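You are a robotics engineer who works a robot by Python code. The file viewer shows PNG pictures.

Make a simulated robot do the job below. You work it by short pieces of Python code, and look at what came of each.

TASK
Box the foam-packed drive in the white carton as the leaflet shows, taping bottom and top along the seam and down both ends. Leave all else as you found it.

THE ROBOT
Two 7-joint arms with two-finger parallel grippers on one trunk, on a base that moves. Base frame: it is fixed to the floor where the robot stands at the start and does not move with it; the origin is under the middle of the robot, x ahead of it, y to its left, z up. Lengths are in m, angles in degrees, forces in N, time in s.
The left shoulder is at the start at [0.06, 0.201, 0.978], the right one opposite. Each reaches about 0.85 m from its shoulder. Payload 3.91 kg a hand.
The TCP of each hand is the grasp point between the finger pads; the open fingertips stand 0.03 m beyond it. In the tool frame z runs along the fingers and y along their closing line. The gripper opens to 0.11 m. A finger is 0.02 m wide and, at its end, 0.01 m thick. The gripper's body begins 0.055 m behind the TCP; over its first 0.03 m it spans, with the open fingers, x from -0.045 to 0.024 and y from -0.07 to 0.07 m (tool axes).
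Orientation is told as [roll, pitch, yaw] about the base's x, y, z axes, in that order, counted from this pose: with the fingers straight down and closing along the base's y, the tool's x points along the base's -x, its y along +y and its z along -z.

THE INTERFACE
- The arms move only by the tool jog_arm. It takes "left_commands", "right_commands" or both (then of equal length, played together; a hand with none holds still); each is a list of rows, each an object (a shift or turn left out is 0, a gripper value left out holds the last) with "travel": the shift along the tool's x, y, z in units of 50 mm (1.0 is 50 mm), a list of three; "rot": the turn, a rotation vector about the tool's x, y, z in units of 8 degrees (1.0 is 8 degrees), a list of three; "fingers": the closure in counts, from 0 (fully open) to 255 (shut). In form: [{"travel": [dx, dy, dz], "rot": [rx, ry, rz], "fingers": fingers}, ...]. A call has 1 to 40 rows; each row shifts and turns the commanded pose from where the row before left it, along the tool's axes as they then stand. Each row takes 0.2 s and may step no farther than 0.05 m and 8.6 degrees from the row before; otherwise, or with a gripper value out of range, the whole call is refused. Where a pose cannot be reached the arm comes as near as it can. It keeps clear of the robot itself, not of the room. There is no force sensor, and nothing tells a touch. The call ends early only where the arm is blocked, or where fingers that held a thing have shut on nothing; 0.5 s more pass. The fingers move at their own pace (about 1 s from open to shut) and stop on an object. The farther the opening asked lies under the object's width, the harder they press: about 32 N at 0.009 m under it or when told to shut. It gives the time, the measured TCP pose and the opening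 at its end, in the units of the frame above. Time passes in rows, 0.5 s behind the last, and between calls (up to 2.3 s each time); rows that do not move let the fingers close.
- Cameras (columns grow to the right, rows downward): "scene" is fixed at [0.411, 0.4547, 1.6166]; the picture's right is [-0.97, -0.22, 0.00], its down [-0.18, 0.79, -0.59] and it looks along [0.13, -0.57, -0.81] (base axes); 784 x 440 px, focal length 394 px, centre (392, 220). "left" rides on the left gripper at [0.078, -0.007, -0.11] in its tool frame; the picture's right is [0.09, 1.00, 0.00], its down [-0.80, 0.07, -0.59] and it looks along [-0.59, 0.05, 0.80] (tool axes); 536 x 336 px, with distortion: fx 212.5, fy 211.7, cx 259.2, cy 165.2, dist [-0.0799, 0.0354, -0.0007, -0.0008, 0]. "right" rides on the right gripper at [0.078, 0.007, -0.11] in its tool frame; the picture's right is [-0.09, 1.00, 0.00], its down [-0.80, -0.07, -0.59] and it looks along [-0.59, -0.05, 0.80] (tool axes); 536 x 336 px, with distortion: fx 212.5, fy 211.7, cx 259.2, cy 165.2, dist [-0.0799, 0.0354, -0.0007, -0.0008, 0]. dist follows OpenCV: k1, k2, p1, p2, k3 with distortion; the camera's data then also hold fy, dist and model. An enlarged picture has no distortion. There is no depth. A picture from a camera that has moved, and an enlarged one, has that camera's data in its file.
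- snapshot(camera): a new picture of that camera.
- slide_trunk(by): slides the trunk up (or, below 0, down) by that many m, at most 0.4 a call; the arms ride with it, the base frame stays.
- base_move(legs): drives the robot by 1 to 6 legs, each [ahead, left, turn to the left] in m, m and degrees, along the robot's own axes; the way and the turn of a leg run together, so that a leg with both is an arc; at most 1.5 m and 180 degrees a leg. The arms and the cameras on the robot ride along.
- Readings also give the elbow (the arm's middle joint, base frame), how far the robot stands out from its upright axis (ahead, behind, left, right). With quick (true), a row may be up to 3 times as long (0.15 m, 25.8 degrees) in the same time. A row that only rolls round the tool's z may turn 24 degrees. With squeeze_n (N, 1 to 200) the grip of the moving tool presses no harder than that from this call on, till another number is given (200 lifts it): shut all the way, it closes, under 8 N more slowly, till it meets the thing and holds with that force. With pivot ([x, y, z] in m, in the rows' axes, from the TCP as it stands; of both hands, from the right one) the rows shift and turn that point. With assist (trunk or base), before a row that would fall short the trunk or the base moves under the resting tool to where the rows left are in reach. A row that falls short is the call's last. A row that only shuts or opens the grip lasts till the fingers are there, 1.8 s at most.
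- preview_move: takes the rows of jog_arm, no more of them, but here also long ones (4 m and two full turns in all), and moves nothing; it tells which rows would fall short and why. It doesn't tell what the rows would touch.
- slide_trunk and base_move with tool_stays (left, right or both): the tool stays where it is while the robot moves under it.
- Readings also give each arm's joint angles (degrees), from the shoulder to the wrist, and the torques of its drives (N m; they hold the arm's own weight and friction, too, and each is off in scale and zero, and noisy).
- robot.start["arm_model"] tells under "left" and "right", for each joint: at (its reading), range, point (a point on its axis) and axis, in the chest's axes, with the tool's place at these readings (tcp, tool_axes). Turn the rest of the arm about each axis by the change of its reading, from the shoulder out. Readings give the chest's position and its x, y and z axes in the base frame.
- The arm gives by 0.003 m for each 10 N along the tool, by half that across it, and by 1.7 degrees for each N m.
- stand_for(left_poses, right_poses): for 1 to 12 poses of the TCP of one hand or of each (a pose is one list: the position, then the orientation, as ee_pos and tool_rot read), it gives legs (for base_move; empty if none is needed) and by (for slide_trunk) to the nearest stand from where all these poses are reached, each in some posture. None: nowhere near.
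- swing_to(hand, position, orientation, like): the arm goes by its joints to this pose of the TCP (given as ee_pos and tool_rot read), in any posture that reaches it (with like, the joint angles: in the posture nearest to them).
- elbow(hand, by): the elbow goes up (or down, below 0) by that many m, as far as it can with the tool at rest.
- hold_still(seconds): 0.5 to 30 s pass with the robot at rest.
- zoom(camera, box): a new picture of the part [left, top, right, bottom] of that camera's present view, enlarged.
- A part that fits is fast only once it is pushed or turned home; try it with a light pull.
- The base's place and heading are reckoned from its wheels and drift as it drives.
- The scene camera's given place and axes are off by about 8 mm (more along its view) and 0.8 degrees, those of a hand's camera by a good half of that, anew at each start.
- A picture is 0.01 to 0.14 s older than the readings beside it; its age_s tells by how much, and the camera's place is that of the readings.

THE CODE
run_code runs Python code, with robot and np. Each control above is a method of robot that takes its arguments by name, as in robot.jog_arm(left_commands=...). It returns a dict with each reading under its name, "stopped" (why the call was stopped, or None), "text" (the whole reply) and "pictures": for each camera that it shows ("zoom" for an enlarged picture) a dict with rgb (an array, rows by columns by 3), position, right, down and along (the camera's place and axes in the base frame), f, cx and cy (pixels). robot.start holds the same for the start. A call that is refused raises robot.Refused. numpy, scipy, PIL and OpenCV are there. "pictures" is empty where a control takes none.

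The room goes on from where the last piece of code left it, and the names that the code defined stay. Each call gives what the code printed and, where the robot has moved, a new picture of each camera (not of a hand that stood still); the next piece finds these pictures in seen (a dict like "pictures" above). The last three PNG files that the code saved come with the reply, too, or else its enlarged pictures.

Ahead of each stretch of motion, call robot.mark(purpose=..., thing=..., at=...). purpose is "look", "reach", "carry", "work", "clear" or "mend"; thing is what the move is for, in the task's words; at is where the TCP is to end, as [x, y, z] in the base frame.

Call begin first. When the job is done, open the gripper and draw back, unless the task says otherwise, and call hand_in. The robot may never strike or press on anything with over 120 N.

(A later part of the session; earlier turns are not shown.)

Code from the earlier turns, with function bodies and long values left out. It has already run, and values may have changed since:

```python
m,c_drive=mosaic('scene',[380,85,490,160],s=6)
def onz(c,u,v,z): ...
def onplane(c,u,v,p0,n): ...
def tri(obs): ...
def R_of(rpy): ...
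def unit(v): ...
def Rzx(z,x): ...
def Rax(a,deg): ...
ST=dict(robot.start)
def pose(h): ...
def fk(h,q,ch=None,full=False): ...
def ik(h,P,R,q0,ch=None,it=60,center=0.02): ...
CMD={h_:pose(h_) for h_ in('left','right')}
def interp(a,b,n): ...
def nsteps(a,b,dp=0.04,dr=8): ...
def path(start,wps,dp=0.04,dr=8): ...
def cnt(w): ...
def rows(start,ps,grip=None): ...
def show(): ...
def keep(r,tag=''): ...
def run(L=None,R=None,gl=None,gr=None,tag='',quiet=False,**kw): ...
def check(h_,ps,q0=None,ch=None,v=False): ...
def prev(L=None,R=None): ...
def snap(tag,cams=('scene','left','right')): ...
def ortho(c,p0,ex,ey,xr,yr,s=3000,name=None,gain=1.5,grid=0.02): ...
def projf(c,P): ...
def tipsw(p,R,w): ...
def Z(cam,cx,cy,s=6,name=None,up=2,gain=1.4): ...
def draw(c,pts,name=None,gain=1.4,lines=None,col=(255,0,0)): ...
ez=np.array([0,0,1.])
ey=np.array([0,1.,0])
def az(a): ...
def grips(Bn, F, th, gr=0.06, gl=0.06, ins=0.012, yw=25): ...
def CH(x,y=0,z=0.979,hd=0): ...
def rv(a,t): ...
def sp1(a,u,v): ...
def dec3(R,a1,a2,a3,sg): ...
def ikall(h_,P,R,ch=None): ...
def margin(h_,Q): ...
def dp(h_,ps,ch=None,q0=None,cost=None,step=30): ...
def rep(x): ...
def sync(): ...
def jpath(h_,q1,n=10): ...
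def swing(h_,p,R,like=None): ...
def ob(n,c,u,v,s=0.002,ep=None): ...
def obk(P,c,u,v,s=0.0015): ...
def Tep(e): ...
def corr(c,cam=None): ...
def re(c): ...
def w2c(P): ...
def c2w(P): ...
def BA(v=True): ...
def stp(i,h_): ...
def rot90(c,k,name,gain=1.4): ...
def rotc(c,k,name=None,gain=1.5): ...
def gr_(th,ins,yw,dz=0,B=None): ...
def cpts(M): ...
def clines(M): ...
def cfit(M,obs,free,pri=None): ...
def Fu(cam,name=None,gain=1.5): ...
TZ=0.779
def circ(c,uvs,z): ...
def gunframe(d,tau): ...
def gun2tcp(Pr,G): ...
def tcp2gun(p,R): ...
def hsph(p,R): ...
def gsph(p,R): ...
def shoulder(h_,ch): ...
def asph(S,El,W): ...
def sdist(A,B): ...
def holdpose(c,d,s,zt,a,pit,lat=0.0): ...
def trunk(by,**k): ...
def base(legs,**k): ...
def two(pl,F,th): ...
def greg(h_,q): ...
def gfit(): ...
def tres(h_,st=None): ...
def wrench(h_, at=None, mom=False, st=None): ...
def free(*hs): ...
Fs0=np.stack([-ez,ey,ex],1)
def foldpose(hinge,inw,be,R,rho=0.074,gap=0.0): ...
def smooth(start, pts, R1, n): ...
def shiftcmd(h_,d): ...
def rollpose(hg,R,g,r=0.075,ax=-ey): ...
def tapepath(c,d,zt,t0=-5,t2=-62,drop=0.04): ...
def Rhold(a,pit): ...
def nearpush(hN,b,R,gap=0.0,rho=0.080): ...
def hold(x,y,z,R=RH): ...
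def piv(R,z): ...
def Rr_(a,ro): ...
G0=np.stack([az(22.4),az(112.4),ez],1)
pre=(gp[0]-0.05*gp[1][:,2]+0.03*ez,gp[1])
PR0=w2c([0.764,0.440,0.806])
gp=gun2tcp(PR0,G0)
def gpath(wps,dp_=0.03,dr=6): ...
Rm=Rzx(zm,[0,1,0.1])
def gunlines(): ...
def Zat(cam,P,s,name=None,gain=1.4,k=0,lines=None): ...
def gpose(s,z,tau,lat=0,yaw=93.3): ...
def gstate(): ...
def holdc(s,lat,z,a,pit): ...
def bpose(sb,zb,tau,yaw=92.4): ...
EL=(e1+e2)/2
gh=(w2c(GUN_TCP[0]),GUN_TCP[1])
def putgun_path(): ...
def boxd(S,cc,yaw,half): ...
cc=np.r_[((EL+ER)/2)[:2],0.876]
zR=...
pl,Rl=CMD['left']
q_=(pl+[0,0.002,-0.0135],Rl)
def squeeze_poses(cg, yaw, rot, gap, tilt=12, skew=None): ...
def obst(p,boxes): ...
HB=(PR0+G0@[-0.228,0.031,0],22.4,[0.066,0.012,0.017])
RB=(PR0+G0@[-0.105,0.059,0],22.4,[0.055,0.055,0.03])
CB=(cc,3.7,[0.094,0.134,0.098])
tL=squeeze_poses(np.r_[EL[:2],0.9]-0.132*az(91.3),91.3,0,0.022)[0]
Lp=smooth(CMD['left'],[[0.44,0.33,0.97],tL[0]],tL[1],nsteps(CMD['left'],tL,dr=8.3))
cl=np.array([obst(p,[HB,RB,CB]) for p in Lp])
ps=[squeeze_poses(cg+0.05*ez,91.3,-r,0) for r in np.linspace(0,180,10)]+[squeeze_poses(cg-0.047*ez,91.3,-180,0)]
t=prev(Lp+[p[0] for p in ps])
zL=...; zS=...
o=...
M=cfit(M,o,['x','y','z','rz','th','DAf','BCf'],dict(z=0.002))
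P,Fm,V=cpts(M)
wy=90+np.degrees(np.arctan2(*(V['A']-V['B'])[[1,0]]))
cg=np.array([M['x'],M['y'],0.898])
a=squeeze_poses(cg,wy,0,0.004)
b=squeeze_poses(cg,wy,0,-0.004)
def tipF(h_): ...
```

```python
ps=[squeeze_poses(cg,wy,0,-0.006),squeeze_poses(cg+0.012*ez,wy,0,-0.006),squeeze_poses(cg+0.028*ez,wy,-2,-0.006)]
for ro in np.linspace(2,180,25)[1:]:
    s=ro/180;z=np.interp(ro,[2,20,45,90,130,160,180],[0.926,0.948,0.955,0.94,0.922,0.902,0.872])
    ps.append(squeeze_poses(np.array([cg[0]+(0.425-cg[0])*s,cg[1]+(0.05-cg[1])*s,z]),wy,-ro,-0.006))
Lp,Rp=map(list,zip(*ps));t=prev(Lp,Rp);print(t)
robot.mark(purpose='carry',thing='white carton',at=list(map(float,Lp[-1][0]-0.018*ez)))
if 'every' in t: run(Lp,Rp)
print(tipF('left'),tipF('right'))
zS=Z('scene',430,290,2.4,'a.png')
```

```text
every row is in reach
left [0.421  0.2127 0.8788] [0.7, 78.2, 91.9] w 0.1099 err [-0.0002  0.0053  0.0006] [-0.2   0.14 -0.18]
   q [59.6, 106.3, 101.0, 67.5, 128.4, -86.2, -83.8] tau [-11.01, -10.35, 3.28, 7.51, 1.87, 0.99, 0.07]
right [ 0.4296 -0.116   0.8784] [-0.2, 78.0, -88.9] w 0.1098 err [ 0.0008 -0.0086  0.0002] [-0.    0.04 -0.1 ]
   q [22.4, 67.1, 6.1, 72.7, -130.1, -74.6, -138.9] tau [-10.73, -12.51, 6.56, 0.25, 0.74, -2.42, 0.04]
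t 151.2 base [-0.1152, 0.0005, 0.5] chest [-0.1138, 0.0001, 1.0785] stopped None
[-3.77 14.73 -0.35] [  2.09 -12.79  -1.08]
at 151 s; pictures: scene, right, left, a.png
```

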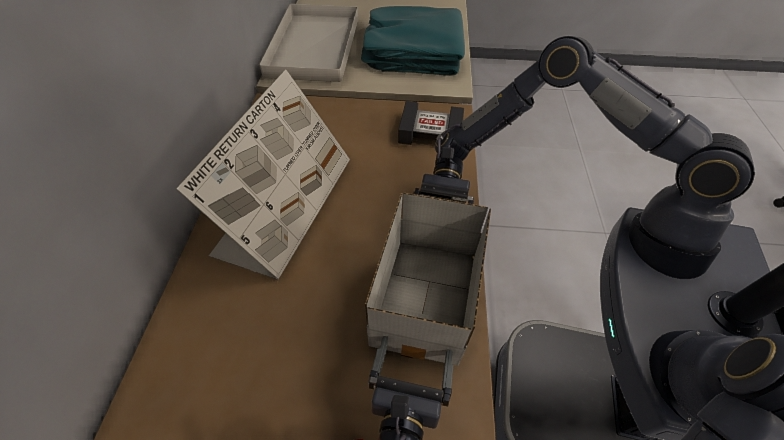

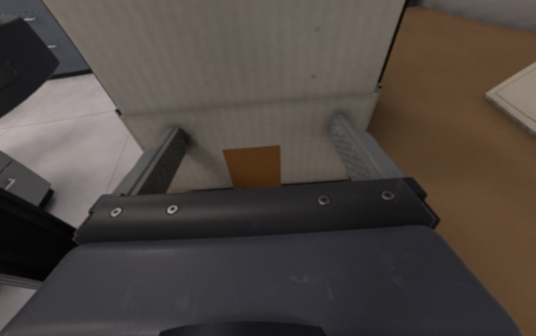

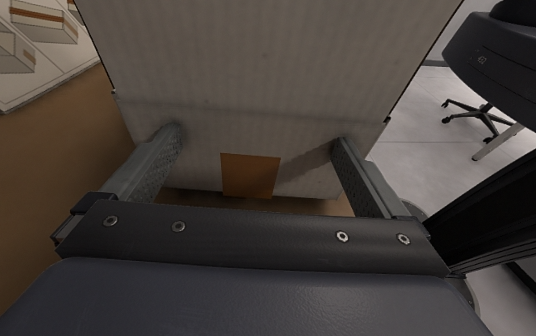

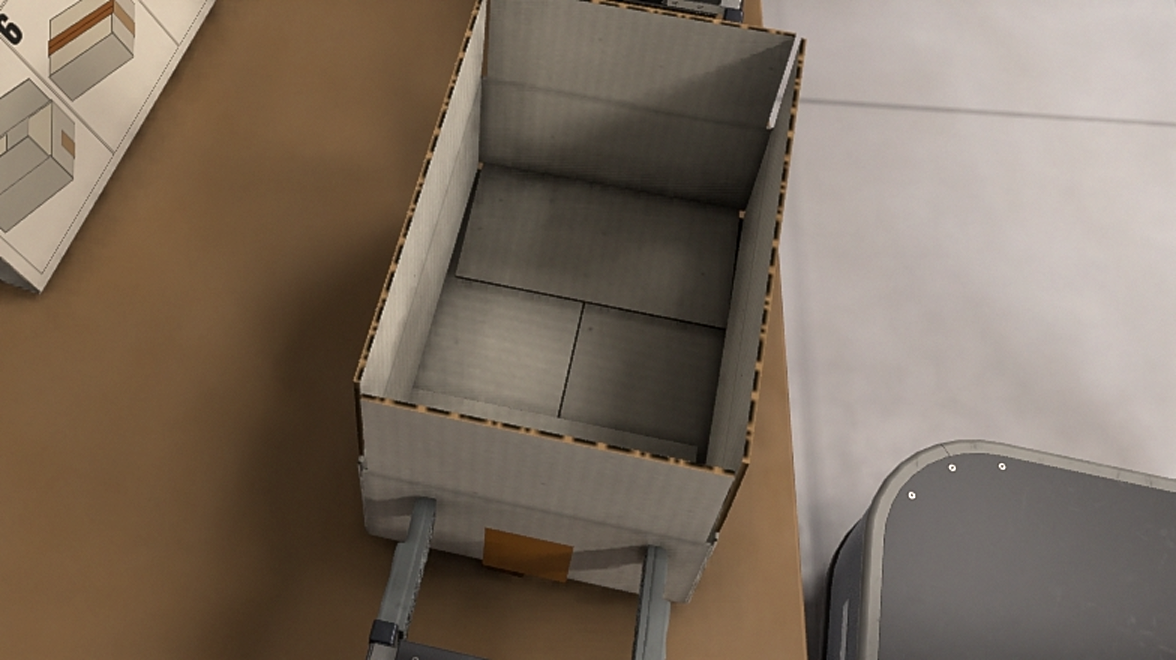

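```python
ps=[squeeze_poses(np.array([0.425,0.05,z]),wy,-180,g) for z,g in((0.864,-0.006),(0.858,-0.006),(0.855,-0.005),(0.8545,-0.002),(0.8545,0.002),(0.857,0.012),(0.862,0.03))]
Lp,Rp=map(list,zip(*ps))
run(Lp[:3],Rp[:3],quiet=True)
robot.mark(purpose='clear',thing='white carton',at=list(map(float,Lp[-1][0])))
run(Lp[3:],Rp[3:])
zS=Z('scene',430,280,2.4,'a.png')
cd=corr(c_drive,'scene')
b1=onz(cd,108,348,TZ);b2=onz(cd,188,360,TZ);b3=onz(cd,392,385,TZ);b4=onz(cd,472,394,TZ);print(b1,b2,b3,b4)
dl=unit(b1-b4);dn=np.cross(ez,dl);print(np.degrees(np.arctan2(dl[1],dl[0])),np.linalg.norm(b1-b4))
for uv in((112,267),(195,275),(405,305),(487,316)):print(onplane(cd,*uv,b1,dn))
hz=onplane(cd,405,305,b1,dn)[2]
for uv in((155,97),(230,104),(428,128),(507,136)):q=onz(cd,*uv,hz);print(q,(q-b4)@dl,(q-b4)@dn)
for zz in(hz-0.01,hz-0.015,hz-0.02):print(zz,[((onz(cd,*uv,zz)-b4)@dn).round(4) for uv in((224,150),(418,173),(405,298),(200,274))])
```

```text
left [0.4203 0.2419 0.8684] [0.2, 78.2, 91.9] w 0.1094 err [ 0.     -0.0015  0.0002] [-0.2   0.04  0.31]
   q [60.7, 103.5, 98.0, 63.0, 132.3, -88.2, -88.4] tau [-4.14, -13.78, 5.35, 4.03, 1.17, 0.13, 0.03]
right [ 0.4296 -0.1433  0.8686] [-0.4, 78.2, -88.8] w 0.1094 err [-0.0001  0.0001  0.0004] [0.2  0.09 0.19]
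   q [24.6, 68.4, 4.8, 69.2, -131.6, -78.6, -138.9] tau [-4.76, -16.05, 2.41, -3.12, 0.51, -1.3, 0.04]
t 153.4 base [-0.1152, 0.0005, 0.5] chest [-0.1139, 0.0001, 1.0784] stopped None
[ 0.6016 -0.4488  0.779 ] [ 0.56   -0.4498  0.779 ] [ 0.4561 -0.4563  0.779 ] [ 0.4159 -0.4594  0.779 ]
3.268724225644094 0.1860044480347358
[ 0.6005 -0.4488  0.832 ]
[ 0.5592 -0.4512  0.8334]
[ 0.4557 -0.4571  0.8308]
[ 0.4158 -0.4594  0.8302]
[ 0.609  -0.5882  0.8308] 0.18543877718234356 -0.1396107814012176
[ 0.5693 -0.5919  0.8308] 0.14558547309695793 -0.14099030368518312
[ 0.4647 -0.5968  0.8308] 0.040954813370378595 -0.13997729854864743
[ 0.4237 -0.6001  0.8308] -0.00017785607259152402 -0.14089017504268722
0.8207937726002675 [np.float64(-0.1154), np.float64(-0.1151), np.float64(-0.0169), np.float64(-0.016)]
0.8157937726002675 [np.float64(-0.1219), np.float64(-0.1216), np.float64(-0.0227), np.float64(-0.0219)]
0.8107937726002675 [np.float64(-0.1284), np.float64(-0.1281), np.float64(-0.0286), np.float64(-0.0278)]
at 153 s; pictures: scene, right, left, a.png
```

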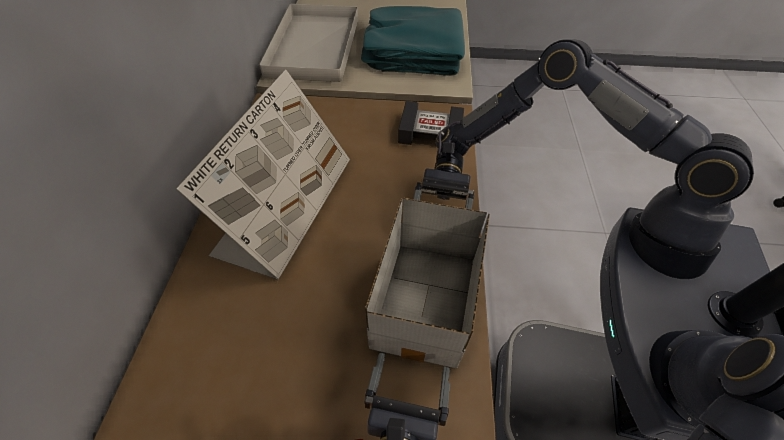

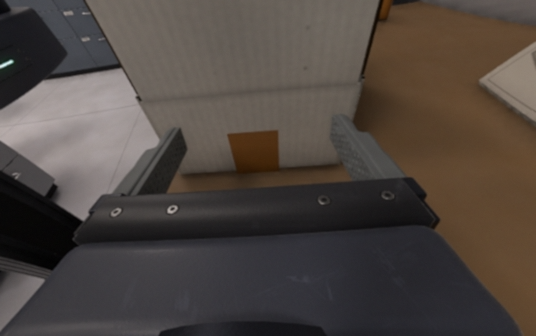

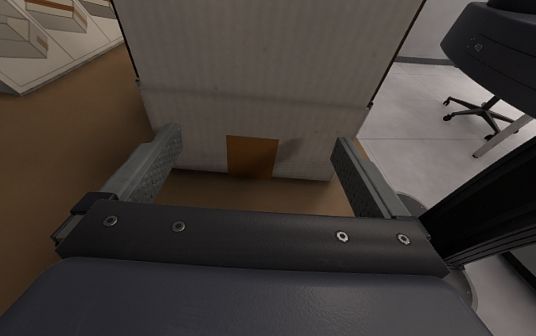

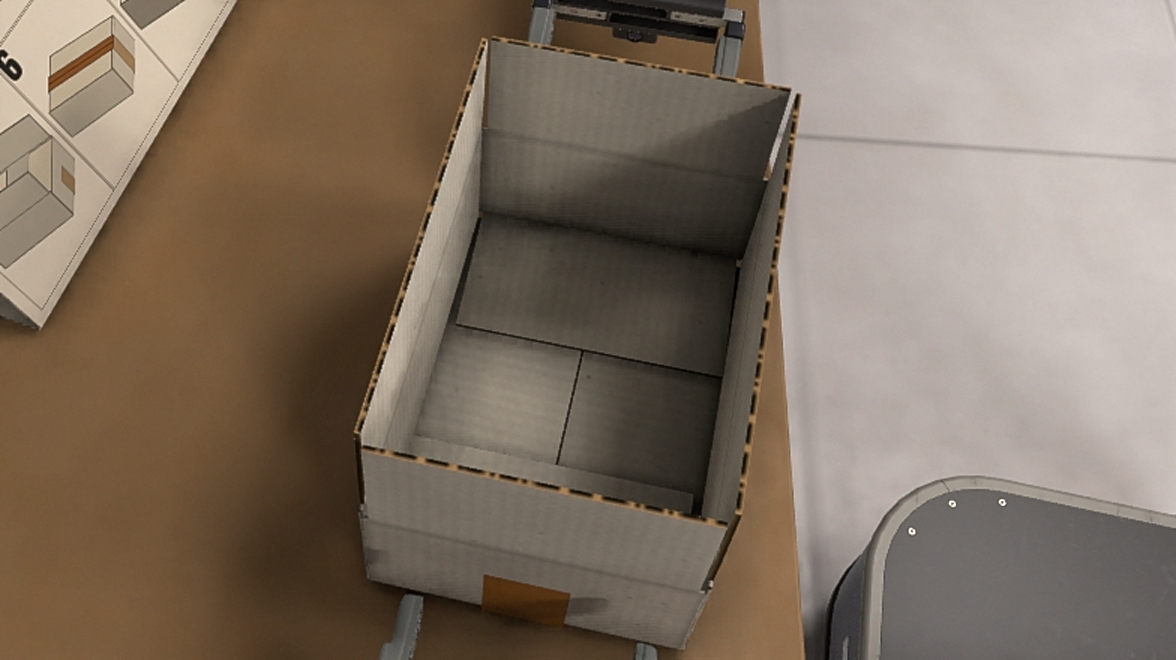

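```python
free('left','right')
Mb=dict(M)
M=dict(F0=Fs0,rx=0,ry=0,rz=0,x=0.425,y=0.05,z=0.8325,th=92,ABf=90,CDf=90,BCf=90,DAf=90)
o=[('DAnAt',zS,483,38),('ABnAt',zS,492,37),('ABnBt',zS,791,89),('BCnBt',zS,801,94),('DAnDt',zS,354,432),('CDnDt',zS,362,450),('CDnCt',zS,727,524),('BCnCt',zS,743,514),('DAnDh',zS,358,506),('BCnCh',zS,713,585),('ABfAg',zS,482,211),('ABfBg',zS,738,259),('CDfDh',zS,370,578),('CDfCh',zS,683,648)]
M=cfit(M,o,['x','y','z','rz','th','DAn','BCn'],dict(z=0.001))
P,Fm,V=cpts(M);print(V)
DC=b4+0.093*dl-0.0695*dn;DC[2]=0.815;RD=R_of([0,-11,3.3]);preD=(DC-0.085*RD[:,2],RD)
Q,El,W=ikall('right',*preD);k=np.abs(Q[:,2]).argsort()[:3];print(Q[k].round());qD=Q[k[0]]
RLf=R_of([0,-25,-90]);RRf=R_of([0,-25,90])
hL=np.r_[((V['C']+V['D'])/2)[:2],0.8805];hR=np.r_[((V['A']+V['B'])/2)[:2],0.8805]
sL=foldpose(hL,-ey,0,RLf,gap=0.03)
for h_,tg in(('right',preD),('left',sL)):
    p,R=CMD[h_];sg=1 if h_=='left' else -1
    up=(p+[0.0,0.05*sg,0.13],R)
    Q,El,W=ikall(h_,*tg);ok=(Q[:,5]>0)&(Q[:,1]>0);qt=Q[ok][np.abs(Q[ok][:,2]-(15 if sg>0 else 0)).argmin()]
    q0=check(h_,path(CMD[h_],[up]))[3]
    print(h_,q0,qt.round());print(np.array([fk(h_,q0+(qt-q0)*s)[0] for s in np.linspace(0,1,8)]).round(2))
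    print(prev(**{h_[0].upper():path(CMD[h_],[up,tg])}))
```

```text
{'x': 0.4238, 'y': 0.0512, 'z': 0.833, 'rz': -0.0205, 'th': 92.2, 'DAn': 0.4, 'BCn': -0.3}
[0.6 0.7 0.9 1.1 0.7 1.3 0.7 0.7 2.  2.1 2.4 2.4 3.1 4.7]
[[ 0.      0.     -1.    ]
 [ 0.0205  0.9998  0.    ]
 [ 0.9998 -0.0205  0.    ]]
{'B': array([ 0.3309, -0.0806,  0.833 ]), 'C': array([0.3363, 0.1798, 0.833 ]), 'A': array([ 0.5114, -0.0775,  0.833 ]), 'D': array([0.5167, 0.183 , 0.833 ])}
[[ 31.  57.   1.  42. -13.  62. -31.]
 [ 29.  57.  -4.  42.  -8.  61. -33.]
 [ 33.  57.   6.  42. 163. -62. 150.]]
right [  21.   52.   -1.   72. -128.  -89. -131.] [ 31.  57.   1.  42. -13.  62. -31.]
[[ 0.43 -0.19  1.  ]
 [ 0.54 -0.23  1.01]
 [ 0.62 -0.32  1.01]
 [ 0.65 -0.43  1.01]
 [ 0.64 -0.52  0.98]
 [ 0.59 -0.57  0.95]
 [ 0.54 -0.57  0.91]
 [ 0.5  -0.52  0.9 ]]
right hand would fall short: row 13, 14, 15, 16, 17, 18, 19, 20 (row 13: joint 5, 7 at its end (1 is at the shoulder); short by 0.003 m and 1.0 degrees; another posture of the arm reaches the last pose; with assist the robot looks for a place from which the rows are in reach)
left [ 60.  91. 104.  63. 141. -94. -78.] [ 19.  40.  15.  78.  -5.  64. -95.]
[[0.42 0.29 0.99]
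 [0.5  0.28 0.93]
 [0.58 0.3  0.93]
 [0.64 0.29 0.98]
 [0.65 0.24 1.04]
 [0.6  0.17 1.05]
 [0.52 0.16 1.01]
 [0.43 0.24 0.98]]
every row is in reach
at 153 s; pictures: scene
```

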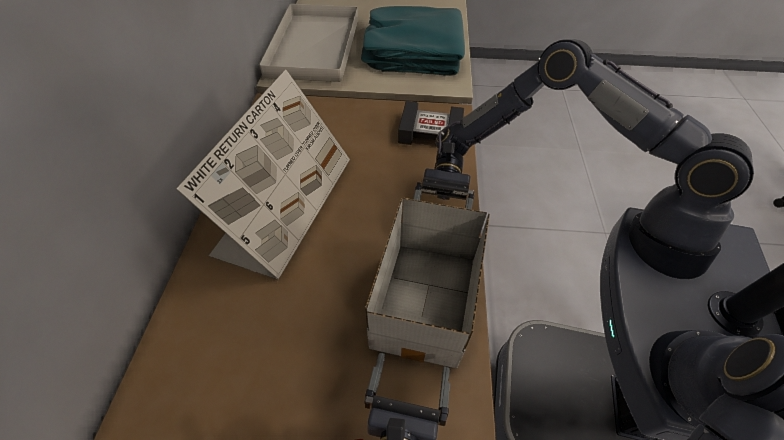

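```python
pl,Rl=CMD['left'];pr,Rr=CMD['right']
robot.mark(purpose='clear',thing='white carton',at=list(map(float,pl+[0,0.08,0.15])))
run(interp(CMD['left'],(pl+[0,0.08,0.15],Rl),4),interp(CMD['right'],(pr+[0,-0.05,0.11],Rr),4),gl={0:0},quiet=True)
robot.mark(purpose='reach',thing='foam-packed drive',at=list(map(float,DC)))
swing('right',*preD,qD);show()
zR=Z('right',260,130,1.3,'a.png');zS=Z('scene',432,120,5,'b.png')
```

```text
left [0.4201 0.3218 1.0187] [-0.9, 78.1, 91.0] w 0.0 err [-0.0002 -0.0016  0.0005] [-0.1  -0.19  0.48]
   q [59.8, 87.7, 106.4, 58.1, 142.1, -98.4, -78.3] tau [-4.28, -16.54, 5.43, 2.76, 1.23, 0.25, -0.02]
right [ 0.4967 -0.5243  0.8978] [0.0, -11.1, 3.4] w 0.1094 err [ 0.0002  0.0001 -0.0006] [ 0.01 -0.1   0.1 ]
   q [31.3, 56.7, 1.6, 42.7, -13.4, 61.4, -31.3] tau [-4.78, -17.72, 1.13, -6.26, 0.09, -0.16, 0.05]
t 161.2 base [-0.1152, 0.0005, 0.5] chest [-0.1139, -0.0002, 1.0783] stopped None
at 161 s; pictures: scene, right, left, a.png, b.png
```

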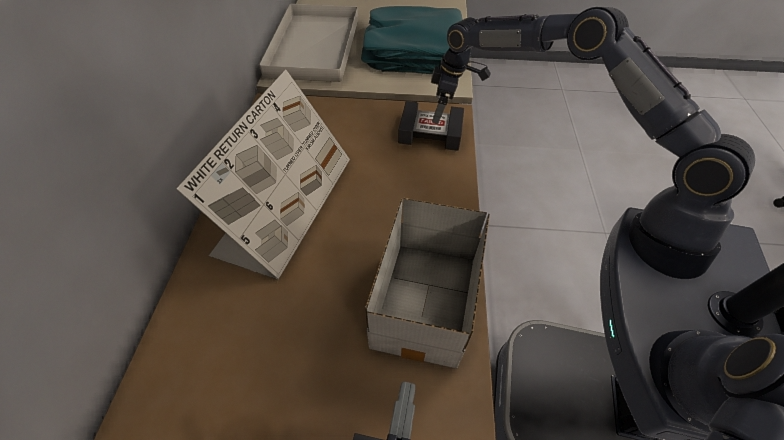

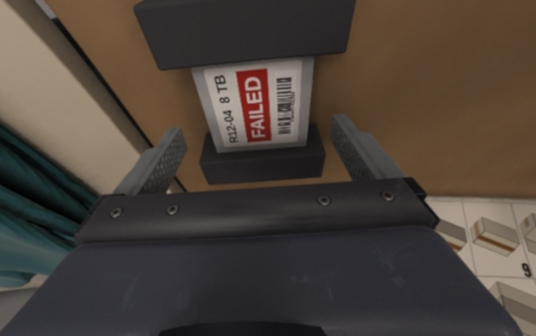

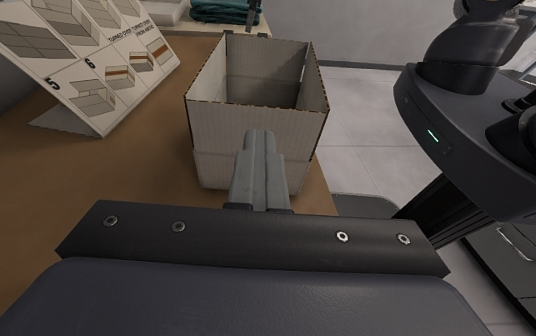

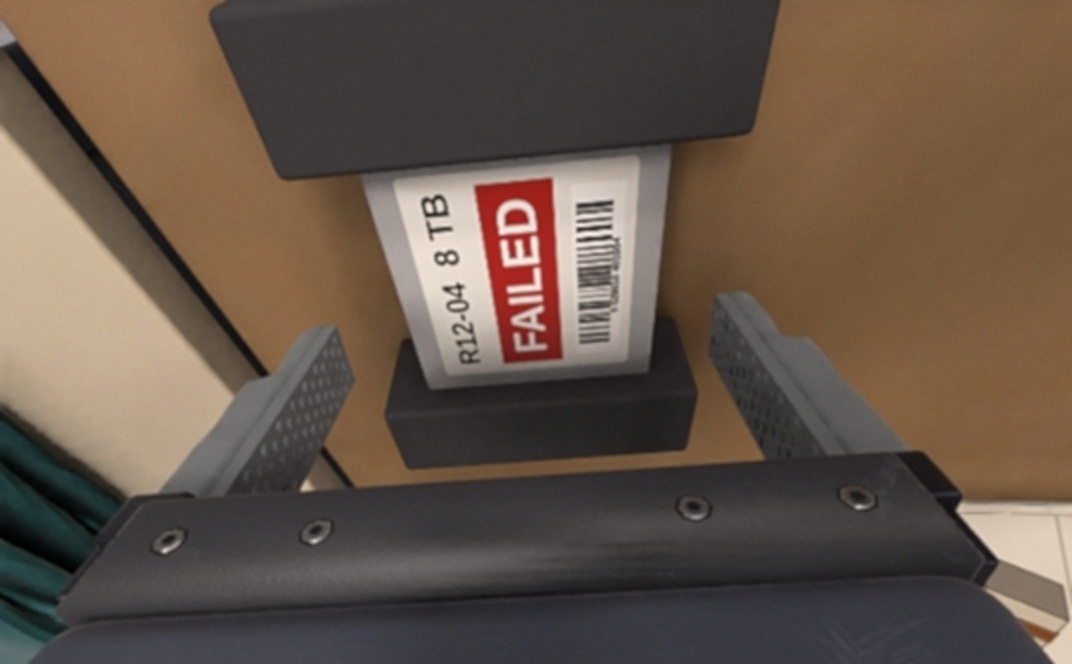

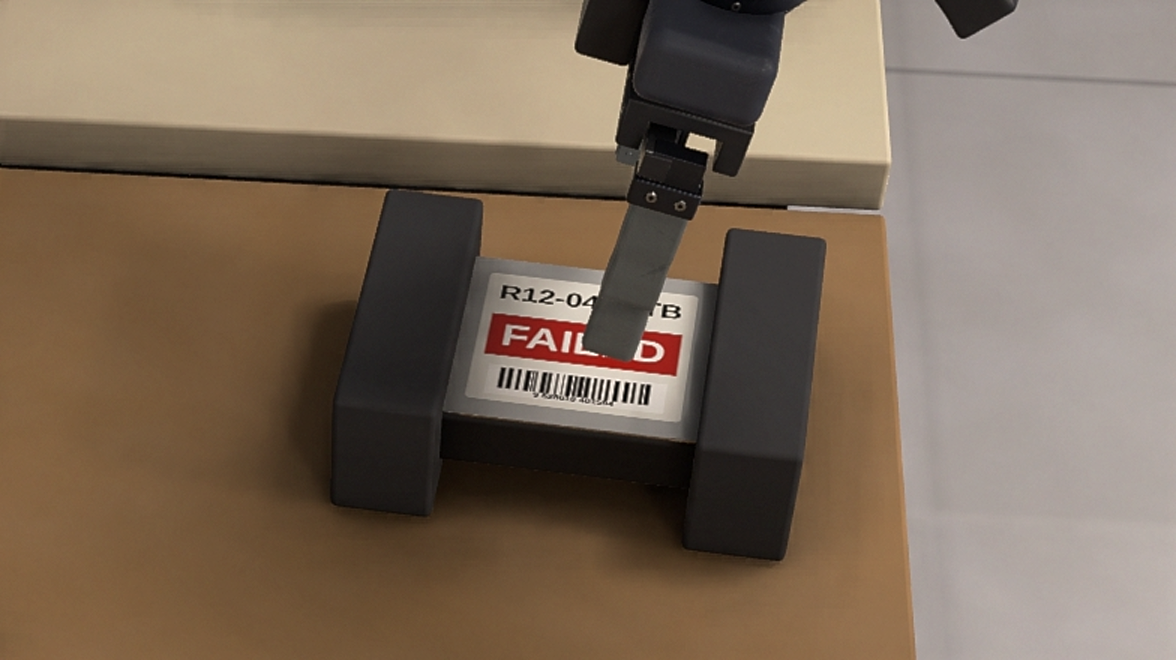

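```python
free('left','right')
for a_,b_ in(((430,391),(476,256)),((649,374),(444,412)),((503,364),(492,314)),((563,359),(484,352)),((474,185),(680,335)),((552,178),(676,375))):print(tri([(zR,*a_),(zS,*b_)]))
for z in(0.818,0.824,0.83):
    E=[onz(zR,*uv,z) for uv in((430,391),(649,374),(362,175),(671,146))];print(z,np.mean(E,0),(E[1]-E[0])@dn,(E[3]-E[2])@dn,np.degrees(np.arctan2(*(E[0]+E[1]-E[2]-E[3])[[1,0]])))
print(tri([(zR,388,413),(zS,482,200)]),tri([(zR,696,392),(zS,439,413)]),tri([(zR,752,131),(zS,696,449)]),tri([(zR,281,179),(zS,729,230)]))
```

```text
(array([ 0.5672, -0.5679,  0.8207]), [0.0013, 0.0013])
(array([ 0.5611, -0.4688,  0.8201]), [0.0018, 0.0018])
(array([ 0.5537, -0.5339,  0.8193]), [0.0012, 0.0012])
(array([ 0.5518, -0.5078,  0.8201]), [0.0008, 0.0008])
(array([ 0.476 , -0.5384,  0.8193]), [0.0009, 0.0009])
(array([ 0.474 , -0.5127,  0.8198]), [0.0013, 0.0013])
0.818 [ 0.5193 -0.522   0.818 ] 0.10107794677283721 0.099888926126504 3.490702442786903
0.824 [ 0.5153 -0.522   0.824 ] 0.09761895108293048 0.09647061999769528 3.4907024427869113
0.83 [ 0.5113 -0.522   0.83  ] 0.0941599553930239 0.0930523138688866 3.49070244278691
(array([ 0.5683, -0.5857,  0.8343]), [0.0001, 0.0001]) (array([ 0.5601, -0.4514,  0.8339]), [0.0015, 0.0015]) (array([ 0.4582, -0.4559,  0.8317]), [0.0008, 0.0008]) (array([ 0.4658, -0.5939,  0.833 ]), [0.0015, 0.0015])
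at 161 s; pictures: none, as the robot has not moved
```

```python
DC=np.array([0.513,-0.5222,0.818]);RD=R_of([0,-11,3.4])
run(R=path(CMD['right'],[(DC-0.04*RD[:,2],RD,0.025),(DC,RD,0.014)]),quiet=True)
f=tipF('right');print(f,pose('right')[0])
if abs(f[2])<4: run(R=[CMD['right']],gr={0:0})
```

```text
[-0.15  0.12 -0.12] [ 0.5129 -0.522   0.8169]
left [0.42   0.3213 1.0187] [-0.9, 78.1, 91.0] w 0.0 err [-0.0003 -0.0021  0.0005] [-0.1  -0.19  0.48]
   q [59.8, 87.7, 106.4, 58.1, 142.1, -98.3, -78.3] tau [-4.46, -16.39, 5.58, 3.06, 1.2, 0.25, -0.01]
right [ 0.513  -0.5225  0.8174] [0.0, -10.9, 3.2] w 0.1011 err [ 0.     -0.0003 -0.0006] [-0.01  0.1  -0.2 ]
   q [32.4, 67.9, 1.2, 34.9, -13.3, 57.8, -31.7] tau [-5.61, -18.57, 1.2, -5.02, 0.23, 0.1, 0.06]
t 163.7 base [-0.1152, 0.0004, 0.5] chest [-0.1138, -0.0004, 1.0783] stopped None
at 164 s; pictures: scene, right
```

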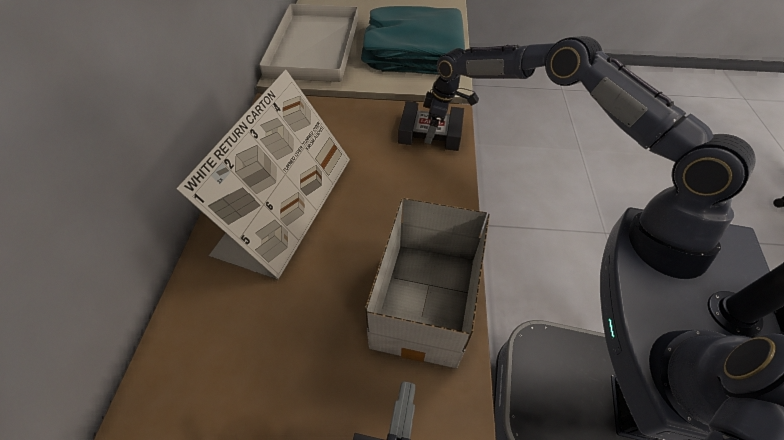

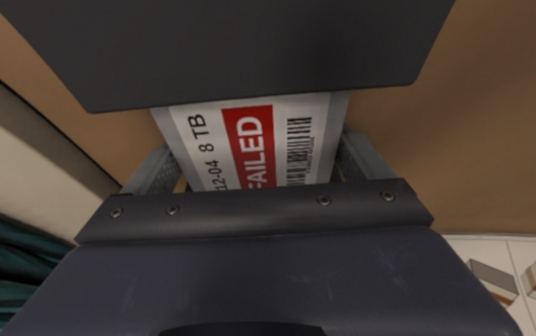

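```python
RD2=R_of([0,-11,88.8]);DT=np.array([0.4243,0.068,0.826])
Rp=[(DC+0.008*ez,RD),(DC+0.025*ez,RD)]+smooth((DC+0.025*ez,RD),[[0.50,-0.50,1.06],[0.45,-0.30,1.06],[DT[0],DT[1]-0.05,1.05],[DT[0],DT[1],1.035]],RD2,20)
print(prev(R=Rp+[(DT,RD2)]),np.array([p for p,R in Rp])[6::2].round(3),max(np.linalg.norm(a[0]-b[0]) for a,b in zip(Rp,Rp[1:])))
robot.mark(purpose='carry',thing='foam-packed drive',at=list(map(float,DT)))
run(R=Rp)
zS=Z('scene',430,250,2.2,'a.png');zL=Z('left',260,70,2,'b.png');print(wrench('right'))
```

```text
every row is in reach [[ 0.49  -0.438  0.991]
 [ 0.477 -0.376  1.02 ]
 [ 0.465 -0.301  1.037]
 [ 0.453 -0.22   1.046]
 [ 0.442 -0.138  1.048]
 [ 0.434 -0.06   1.047]
 [ 0.428  0.007  1.043]
 [ 0.425  0.054  1.038]] 0.04188920362258266
left [0.4202 0.3238 1.0191] [-0.9, 78.1, 91.0] w 0.0 err [-0.0001  0.0004  0.0009] [-0.1  -0.19  0.48]
   q [59.8, 87.7, 106.4, 58.2, 142.1, -98.3, -78.2] tau [-4.56, -16.48, 5.35, 2.77, 1.2, 0.18, 0.02]
right [0.4242 0.0681 1.0347] [0.1, -10.9, 88.7] w 0.1011 err [-0.0001  0.0001 -0.0003] [-0.1   0.1  -0.08]
   q [-19.2, 53.3, 19.9, 64.0, -25.2, 71.2, -46.7] tau [-5.4, -17.94, 3.31, -7.32, 0.24, -0.42, 0.05]
t 168.9 base [-0.1152, 0.0005, 0.5] chest [-0.1127, 0.0022, 1.0785] stopped None
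[-0.01 -0.01 -5.89]
at 169 s; pictures: scene, right, a.png, b.png
```

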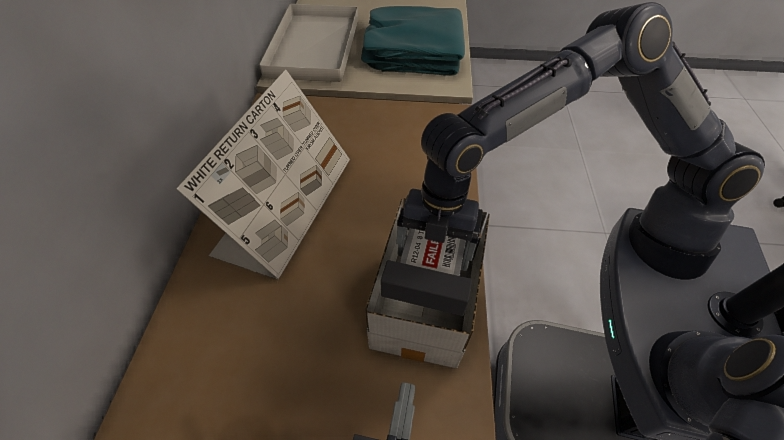

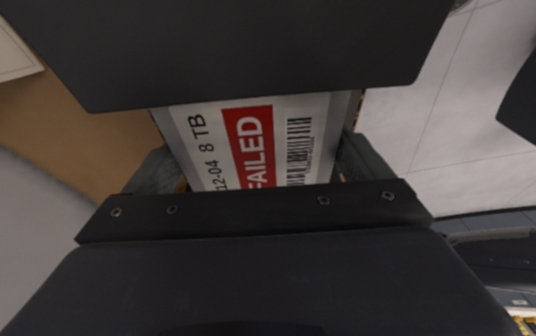

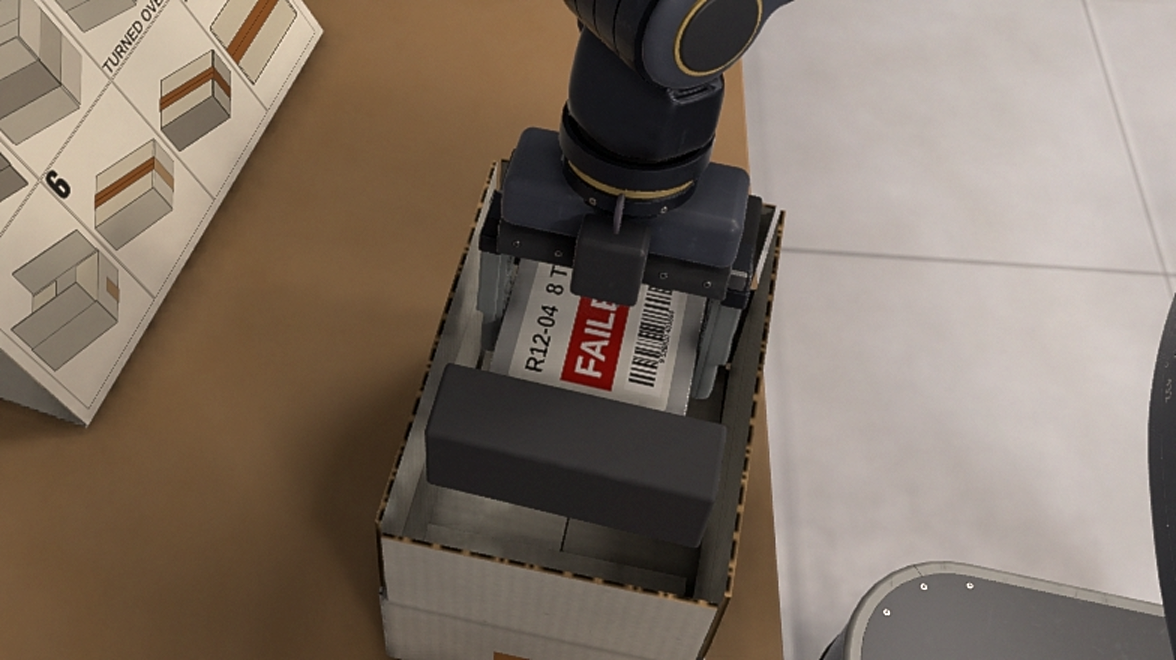

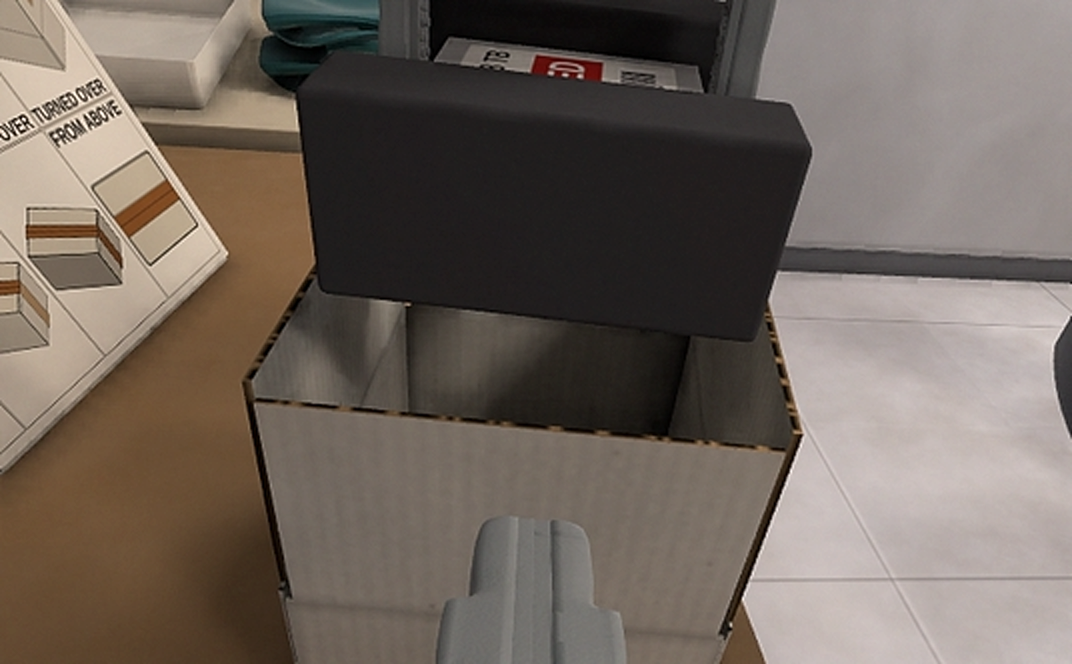

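```python
print(tri([(zL,320,292),(zS,429,482)]),tri([(zL,754,341),(zS,700,546)]),tri([(zL,254,402),(zS,385,537)]),tri([(zL,786,451),(zS,719,607)]))
run(R=path(CMD['right'],[(DT+0.02*ez,None,0.025),(DT+0.002*ez,None,0.005)]));print(wrench('right'))
zS=Z('scene',430,260,2.6,'a.png')
```

```text
(array([0.4929, 0.1642, 1.0021]), [0.0001, 0.0001]) (array([0.3569, 0.1654, 1.0016]), [0.0019, 0.0019]) (array([0.5108, 0.1873, 0.9762]), [0.0002, 0.0002]) (array([0.3411, 0.1828, 0.9752]), [0.0019, 0.0019])
left [0.4202 0.3238 1.0191] [-0.8, 78.1, 91.0] w 0.0 err [-0.0001  0.0004  0.0009] [-0.1  -0.17  0.39]
   q [59.8, 87.7, 106.4, 58.3, 142.1, -98.3, -78.2] tau [-4.28, -16.51, 5.24, 2.88, 1.21, 0.25, 0.0]
right [0.4241 0.0668 0.828 ] [0.1, -10.9, 88.7] w 0.1011 err [-0.0002 -0.0012  0.    ] [-0.1   0.1  -0.08]
   q [-14.4, 70.4, 13.7, 70.9, -30.7, 46.4, -46.2] tau [-5.64, -19.06, 3.5, -5.14, 0.17, -0.55, 0.01]
t 171.7 base [-0.1152, 0.0005, 0.5] chest [-0.1125, 0.0022, 1.0785] stopped None
[-0.34 -0.3  -5.07]
at 172 s; pictures: scene, right, a.png
```

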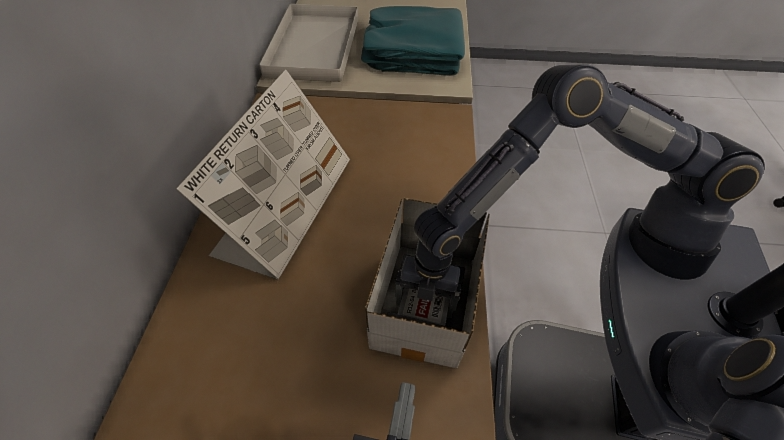

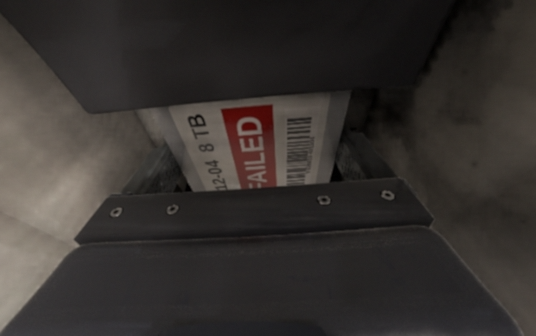

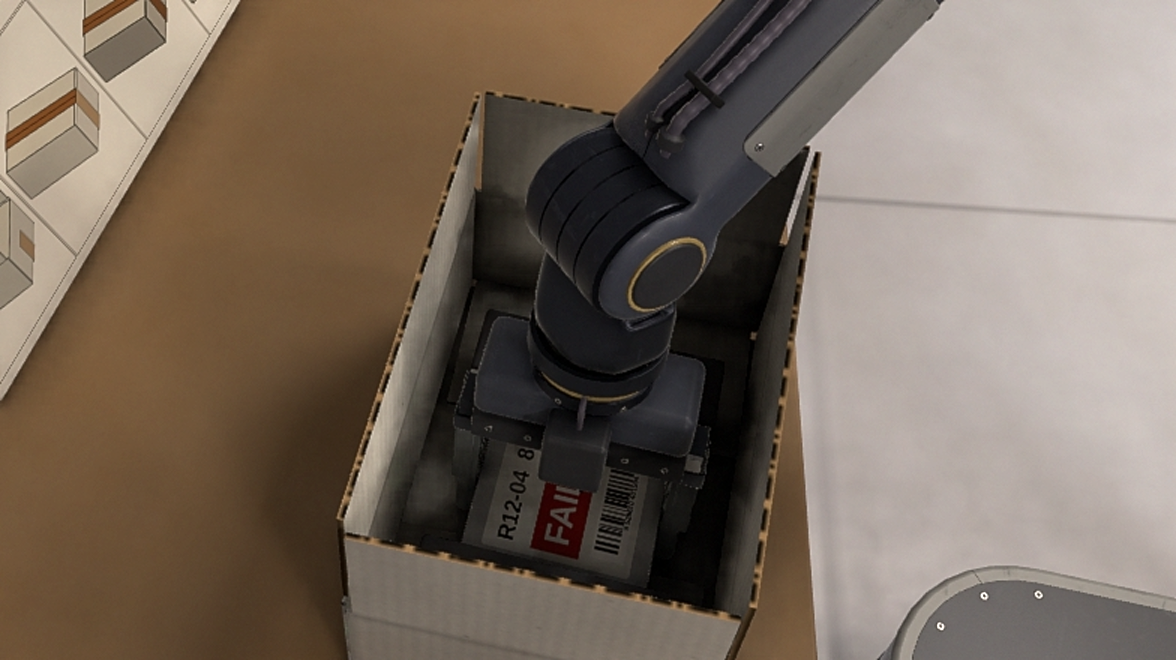

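```python
run(R=[(DT-0.0012*ez,RD2)],quiet=True);print(wrench('right'))
RLf=R_of([0,-25,-89]);RRf=R_of([0,-25,91]);inw=az(91)
hL[2]=hR[2]=0.8815
sR=foldpose(hR,inw,0,RRf,gap=0.012);sL=foldpose(hL,-inw,0,RLf,gap=0.012)
robot.mark(purpose='clear',thing='foam-packed drive',at=list(map(float,sR[0])))
run(R=[CMD['right']],gr={0:0.11},quiet=True)
Rp=path(CMD['right'],[(DT+0.04*ez,RD2,0.02),(DT+0.10*ez,RD2,0.035)]);Rp+=smooth(Rp[-1],[[DT[0],DT[1],1.04],[0.422,-0.06,1.07],[sR[0][0],sR[0][1]-0.005,1.05],sR[0]],RRf,11)
print(np.array([p+0.03*R[:,2] for p,R in Rp])[8:].round(3))
run(R=Rp,gr={5:0},quiet=True)
wL=(sL[0]+[0,0.08,0.04],RLf);Q,El,W=ikall('left',*wL);ok=(Q[:,5]>0)&(Q[:,1]>0);qt=Q[ok][np.abs(Q[ok][:,2]-35).argmin()];print(qt.round(),jpath('left',qt).round(2))
```

```text
[-0.48 -0.02 -4.41]
[[ 0.423  0.009  1.002]
 [ 0.423 -0.017  1.012]
 [ 0.422 -0.041  1.015]
 [ 0.422 -0.063  1.013]
 [ 0.422 -0.081  1.005]
 [ 0.422 -0.094  0.993]
 [ 0.422 -0.101  0.974]
 [ 0.422 -0.102  0.951]]
[ 33.  40.  33.  71. -16.  75. -92.] [[0.42 0.32 1.02]
 [0.5  0.33 0.97]
 [0.56 0.37 0.96]
 [0.62 0.4  1.  ]
 [0.65 0.4  1.07]
 [0.65 0.35 1.13]
 [0.63 0.28 1.15]
 [0.58 0.23 1.11]
 [0.51 0.23 1.06]
 [0.43 0.3  1.02]]
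at 177 s; pictures: scene, right
```

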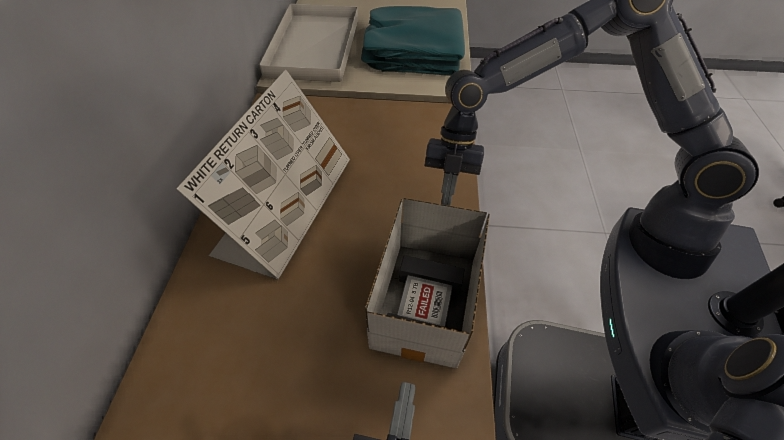

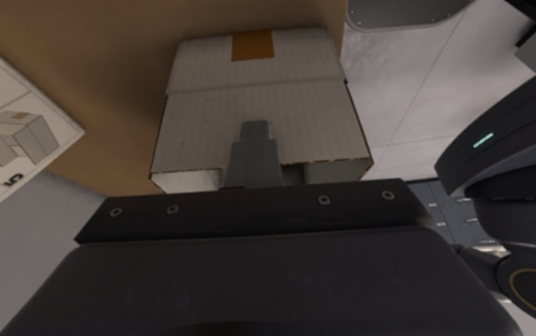

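```python
free('right')
c=np.array([0.4238,0.0512,0]);d=az(88.8);un=np.cross(ez,d);ZT=0.887
pl,Rl=CMD['left']
hg=np.array([0.5167,0.176,0.885]);RLs=Rzx(-d,-ez)
for sg in(1,-1):
    mid=(pl+[0,-0.02,0.0],Rzx([0,-0.8,-0.6],[sg,0,0]))
    ch_=[mid,sL,foldpose(hL,-inw,110,RLf),(hg+[0,0.055,0.075],RLs),rollpose(hg,RLs,73),(hg+[-0.07,0.08,0.03],rollpose(hg,RLs,73)[1]),pre,gp,(np.array([0.50,0.38,1.08]),Rm),gun2tcp(*gpose(0.22,0.05,-20,-0.12,90)),gun2tcp(*gpose(-0.15,0.0,5,0,90))]
    try: print(sg,prev(ch_))
    except Exception as e: print(sg,e)
q0=np.array(ST['left_joint angles'])
print(np.array([obst(fk('left',q0+(qt-q0)*s),[HB,RB]) for s in np.linspace(0,1,20)]).min(0))
```

```text
1 left hand would fall short: row 10, 11 (row 10: joint 5, 7 at its end (1 is at the shoulder); short by 0.009 m and 8.0 degrees; the last pose is in reach with the trunk moved by -0.1 m; with assist the robot looks for a place from which the rows are in reach)
-1 left hand would fall short: row 2, 3, 4, 5, 6, 7, 8, 9, 10, 11 (row 2: joint 6, 7 at its end (1 is at the shoulder); short by 0.074 m and 73.0 degrees; the last pose is in reach with the trunk moved by -0.1 m; with assist the robot looks for a place from which the rows are in reach)
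[0.133 0.135 0.177]
at 177 s; pictures: scene
```

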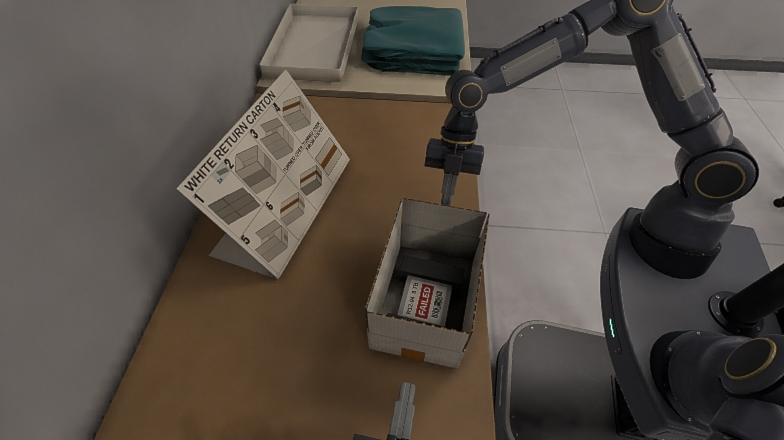

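```python
wL=(sL[0]+[0,0.10,0.07],RLf);Q,El,W=ikall('left',*wL);ok=(Q[:,5]>0)&(Q[:,1]>0);qt=Q[ok][np.abs(Q[ok][:,2]-40).argmin()]
robot.mark(purpose='reach',thing='short top flaps of the carton',at=list(map(float,sL[0])))
swing('left',*wL,qt)
run(path(CMD['left'],[sL],0.035))
zL=Z('left',255,105,1.6,'a.png');zR=Z('right',260,105,1.6,'b.png');zS=Z('scene',430,260,2.6,'c.png')
```

```text
left [0.4266 0.2167 0.9796] [-0.1, -25.0, -89.1] w 0.0 err [ 0.0007 -0.0004  0.0011] [-0.    0.09 -0.14]
   q [29.5, 43.6, 36.7, 79.5, -21.6, 64.6, -81.1] tau [-4.94, -14.4, 4.49, -3.72, 0.48, -0.09, -0.07]
right [ 0.4218 -0.1154  0.9798] [0.1, -24.6, 91.0] w 0.0 err [ 0.     -0.0006  0.0013] [-0.4   0.08  0.04]
   q [14.0, 42.9, 27.2, 83.9, -16.1, 57.3, -75.2] tau [-4.14, -14.16, 3.37, -4.15, 0.3, -0.23, 0.04]
t 183.1 base [-0.1152, 0.0005, 0.5] chest [-0.1144, -0.0, 1.0783] stopped None
at 183 s; pictures: scene, left, a.png, b.png, c.png
```

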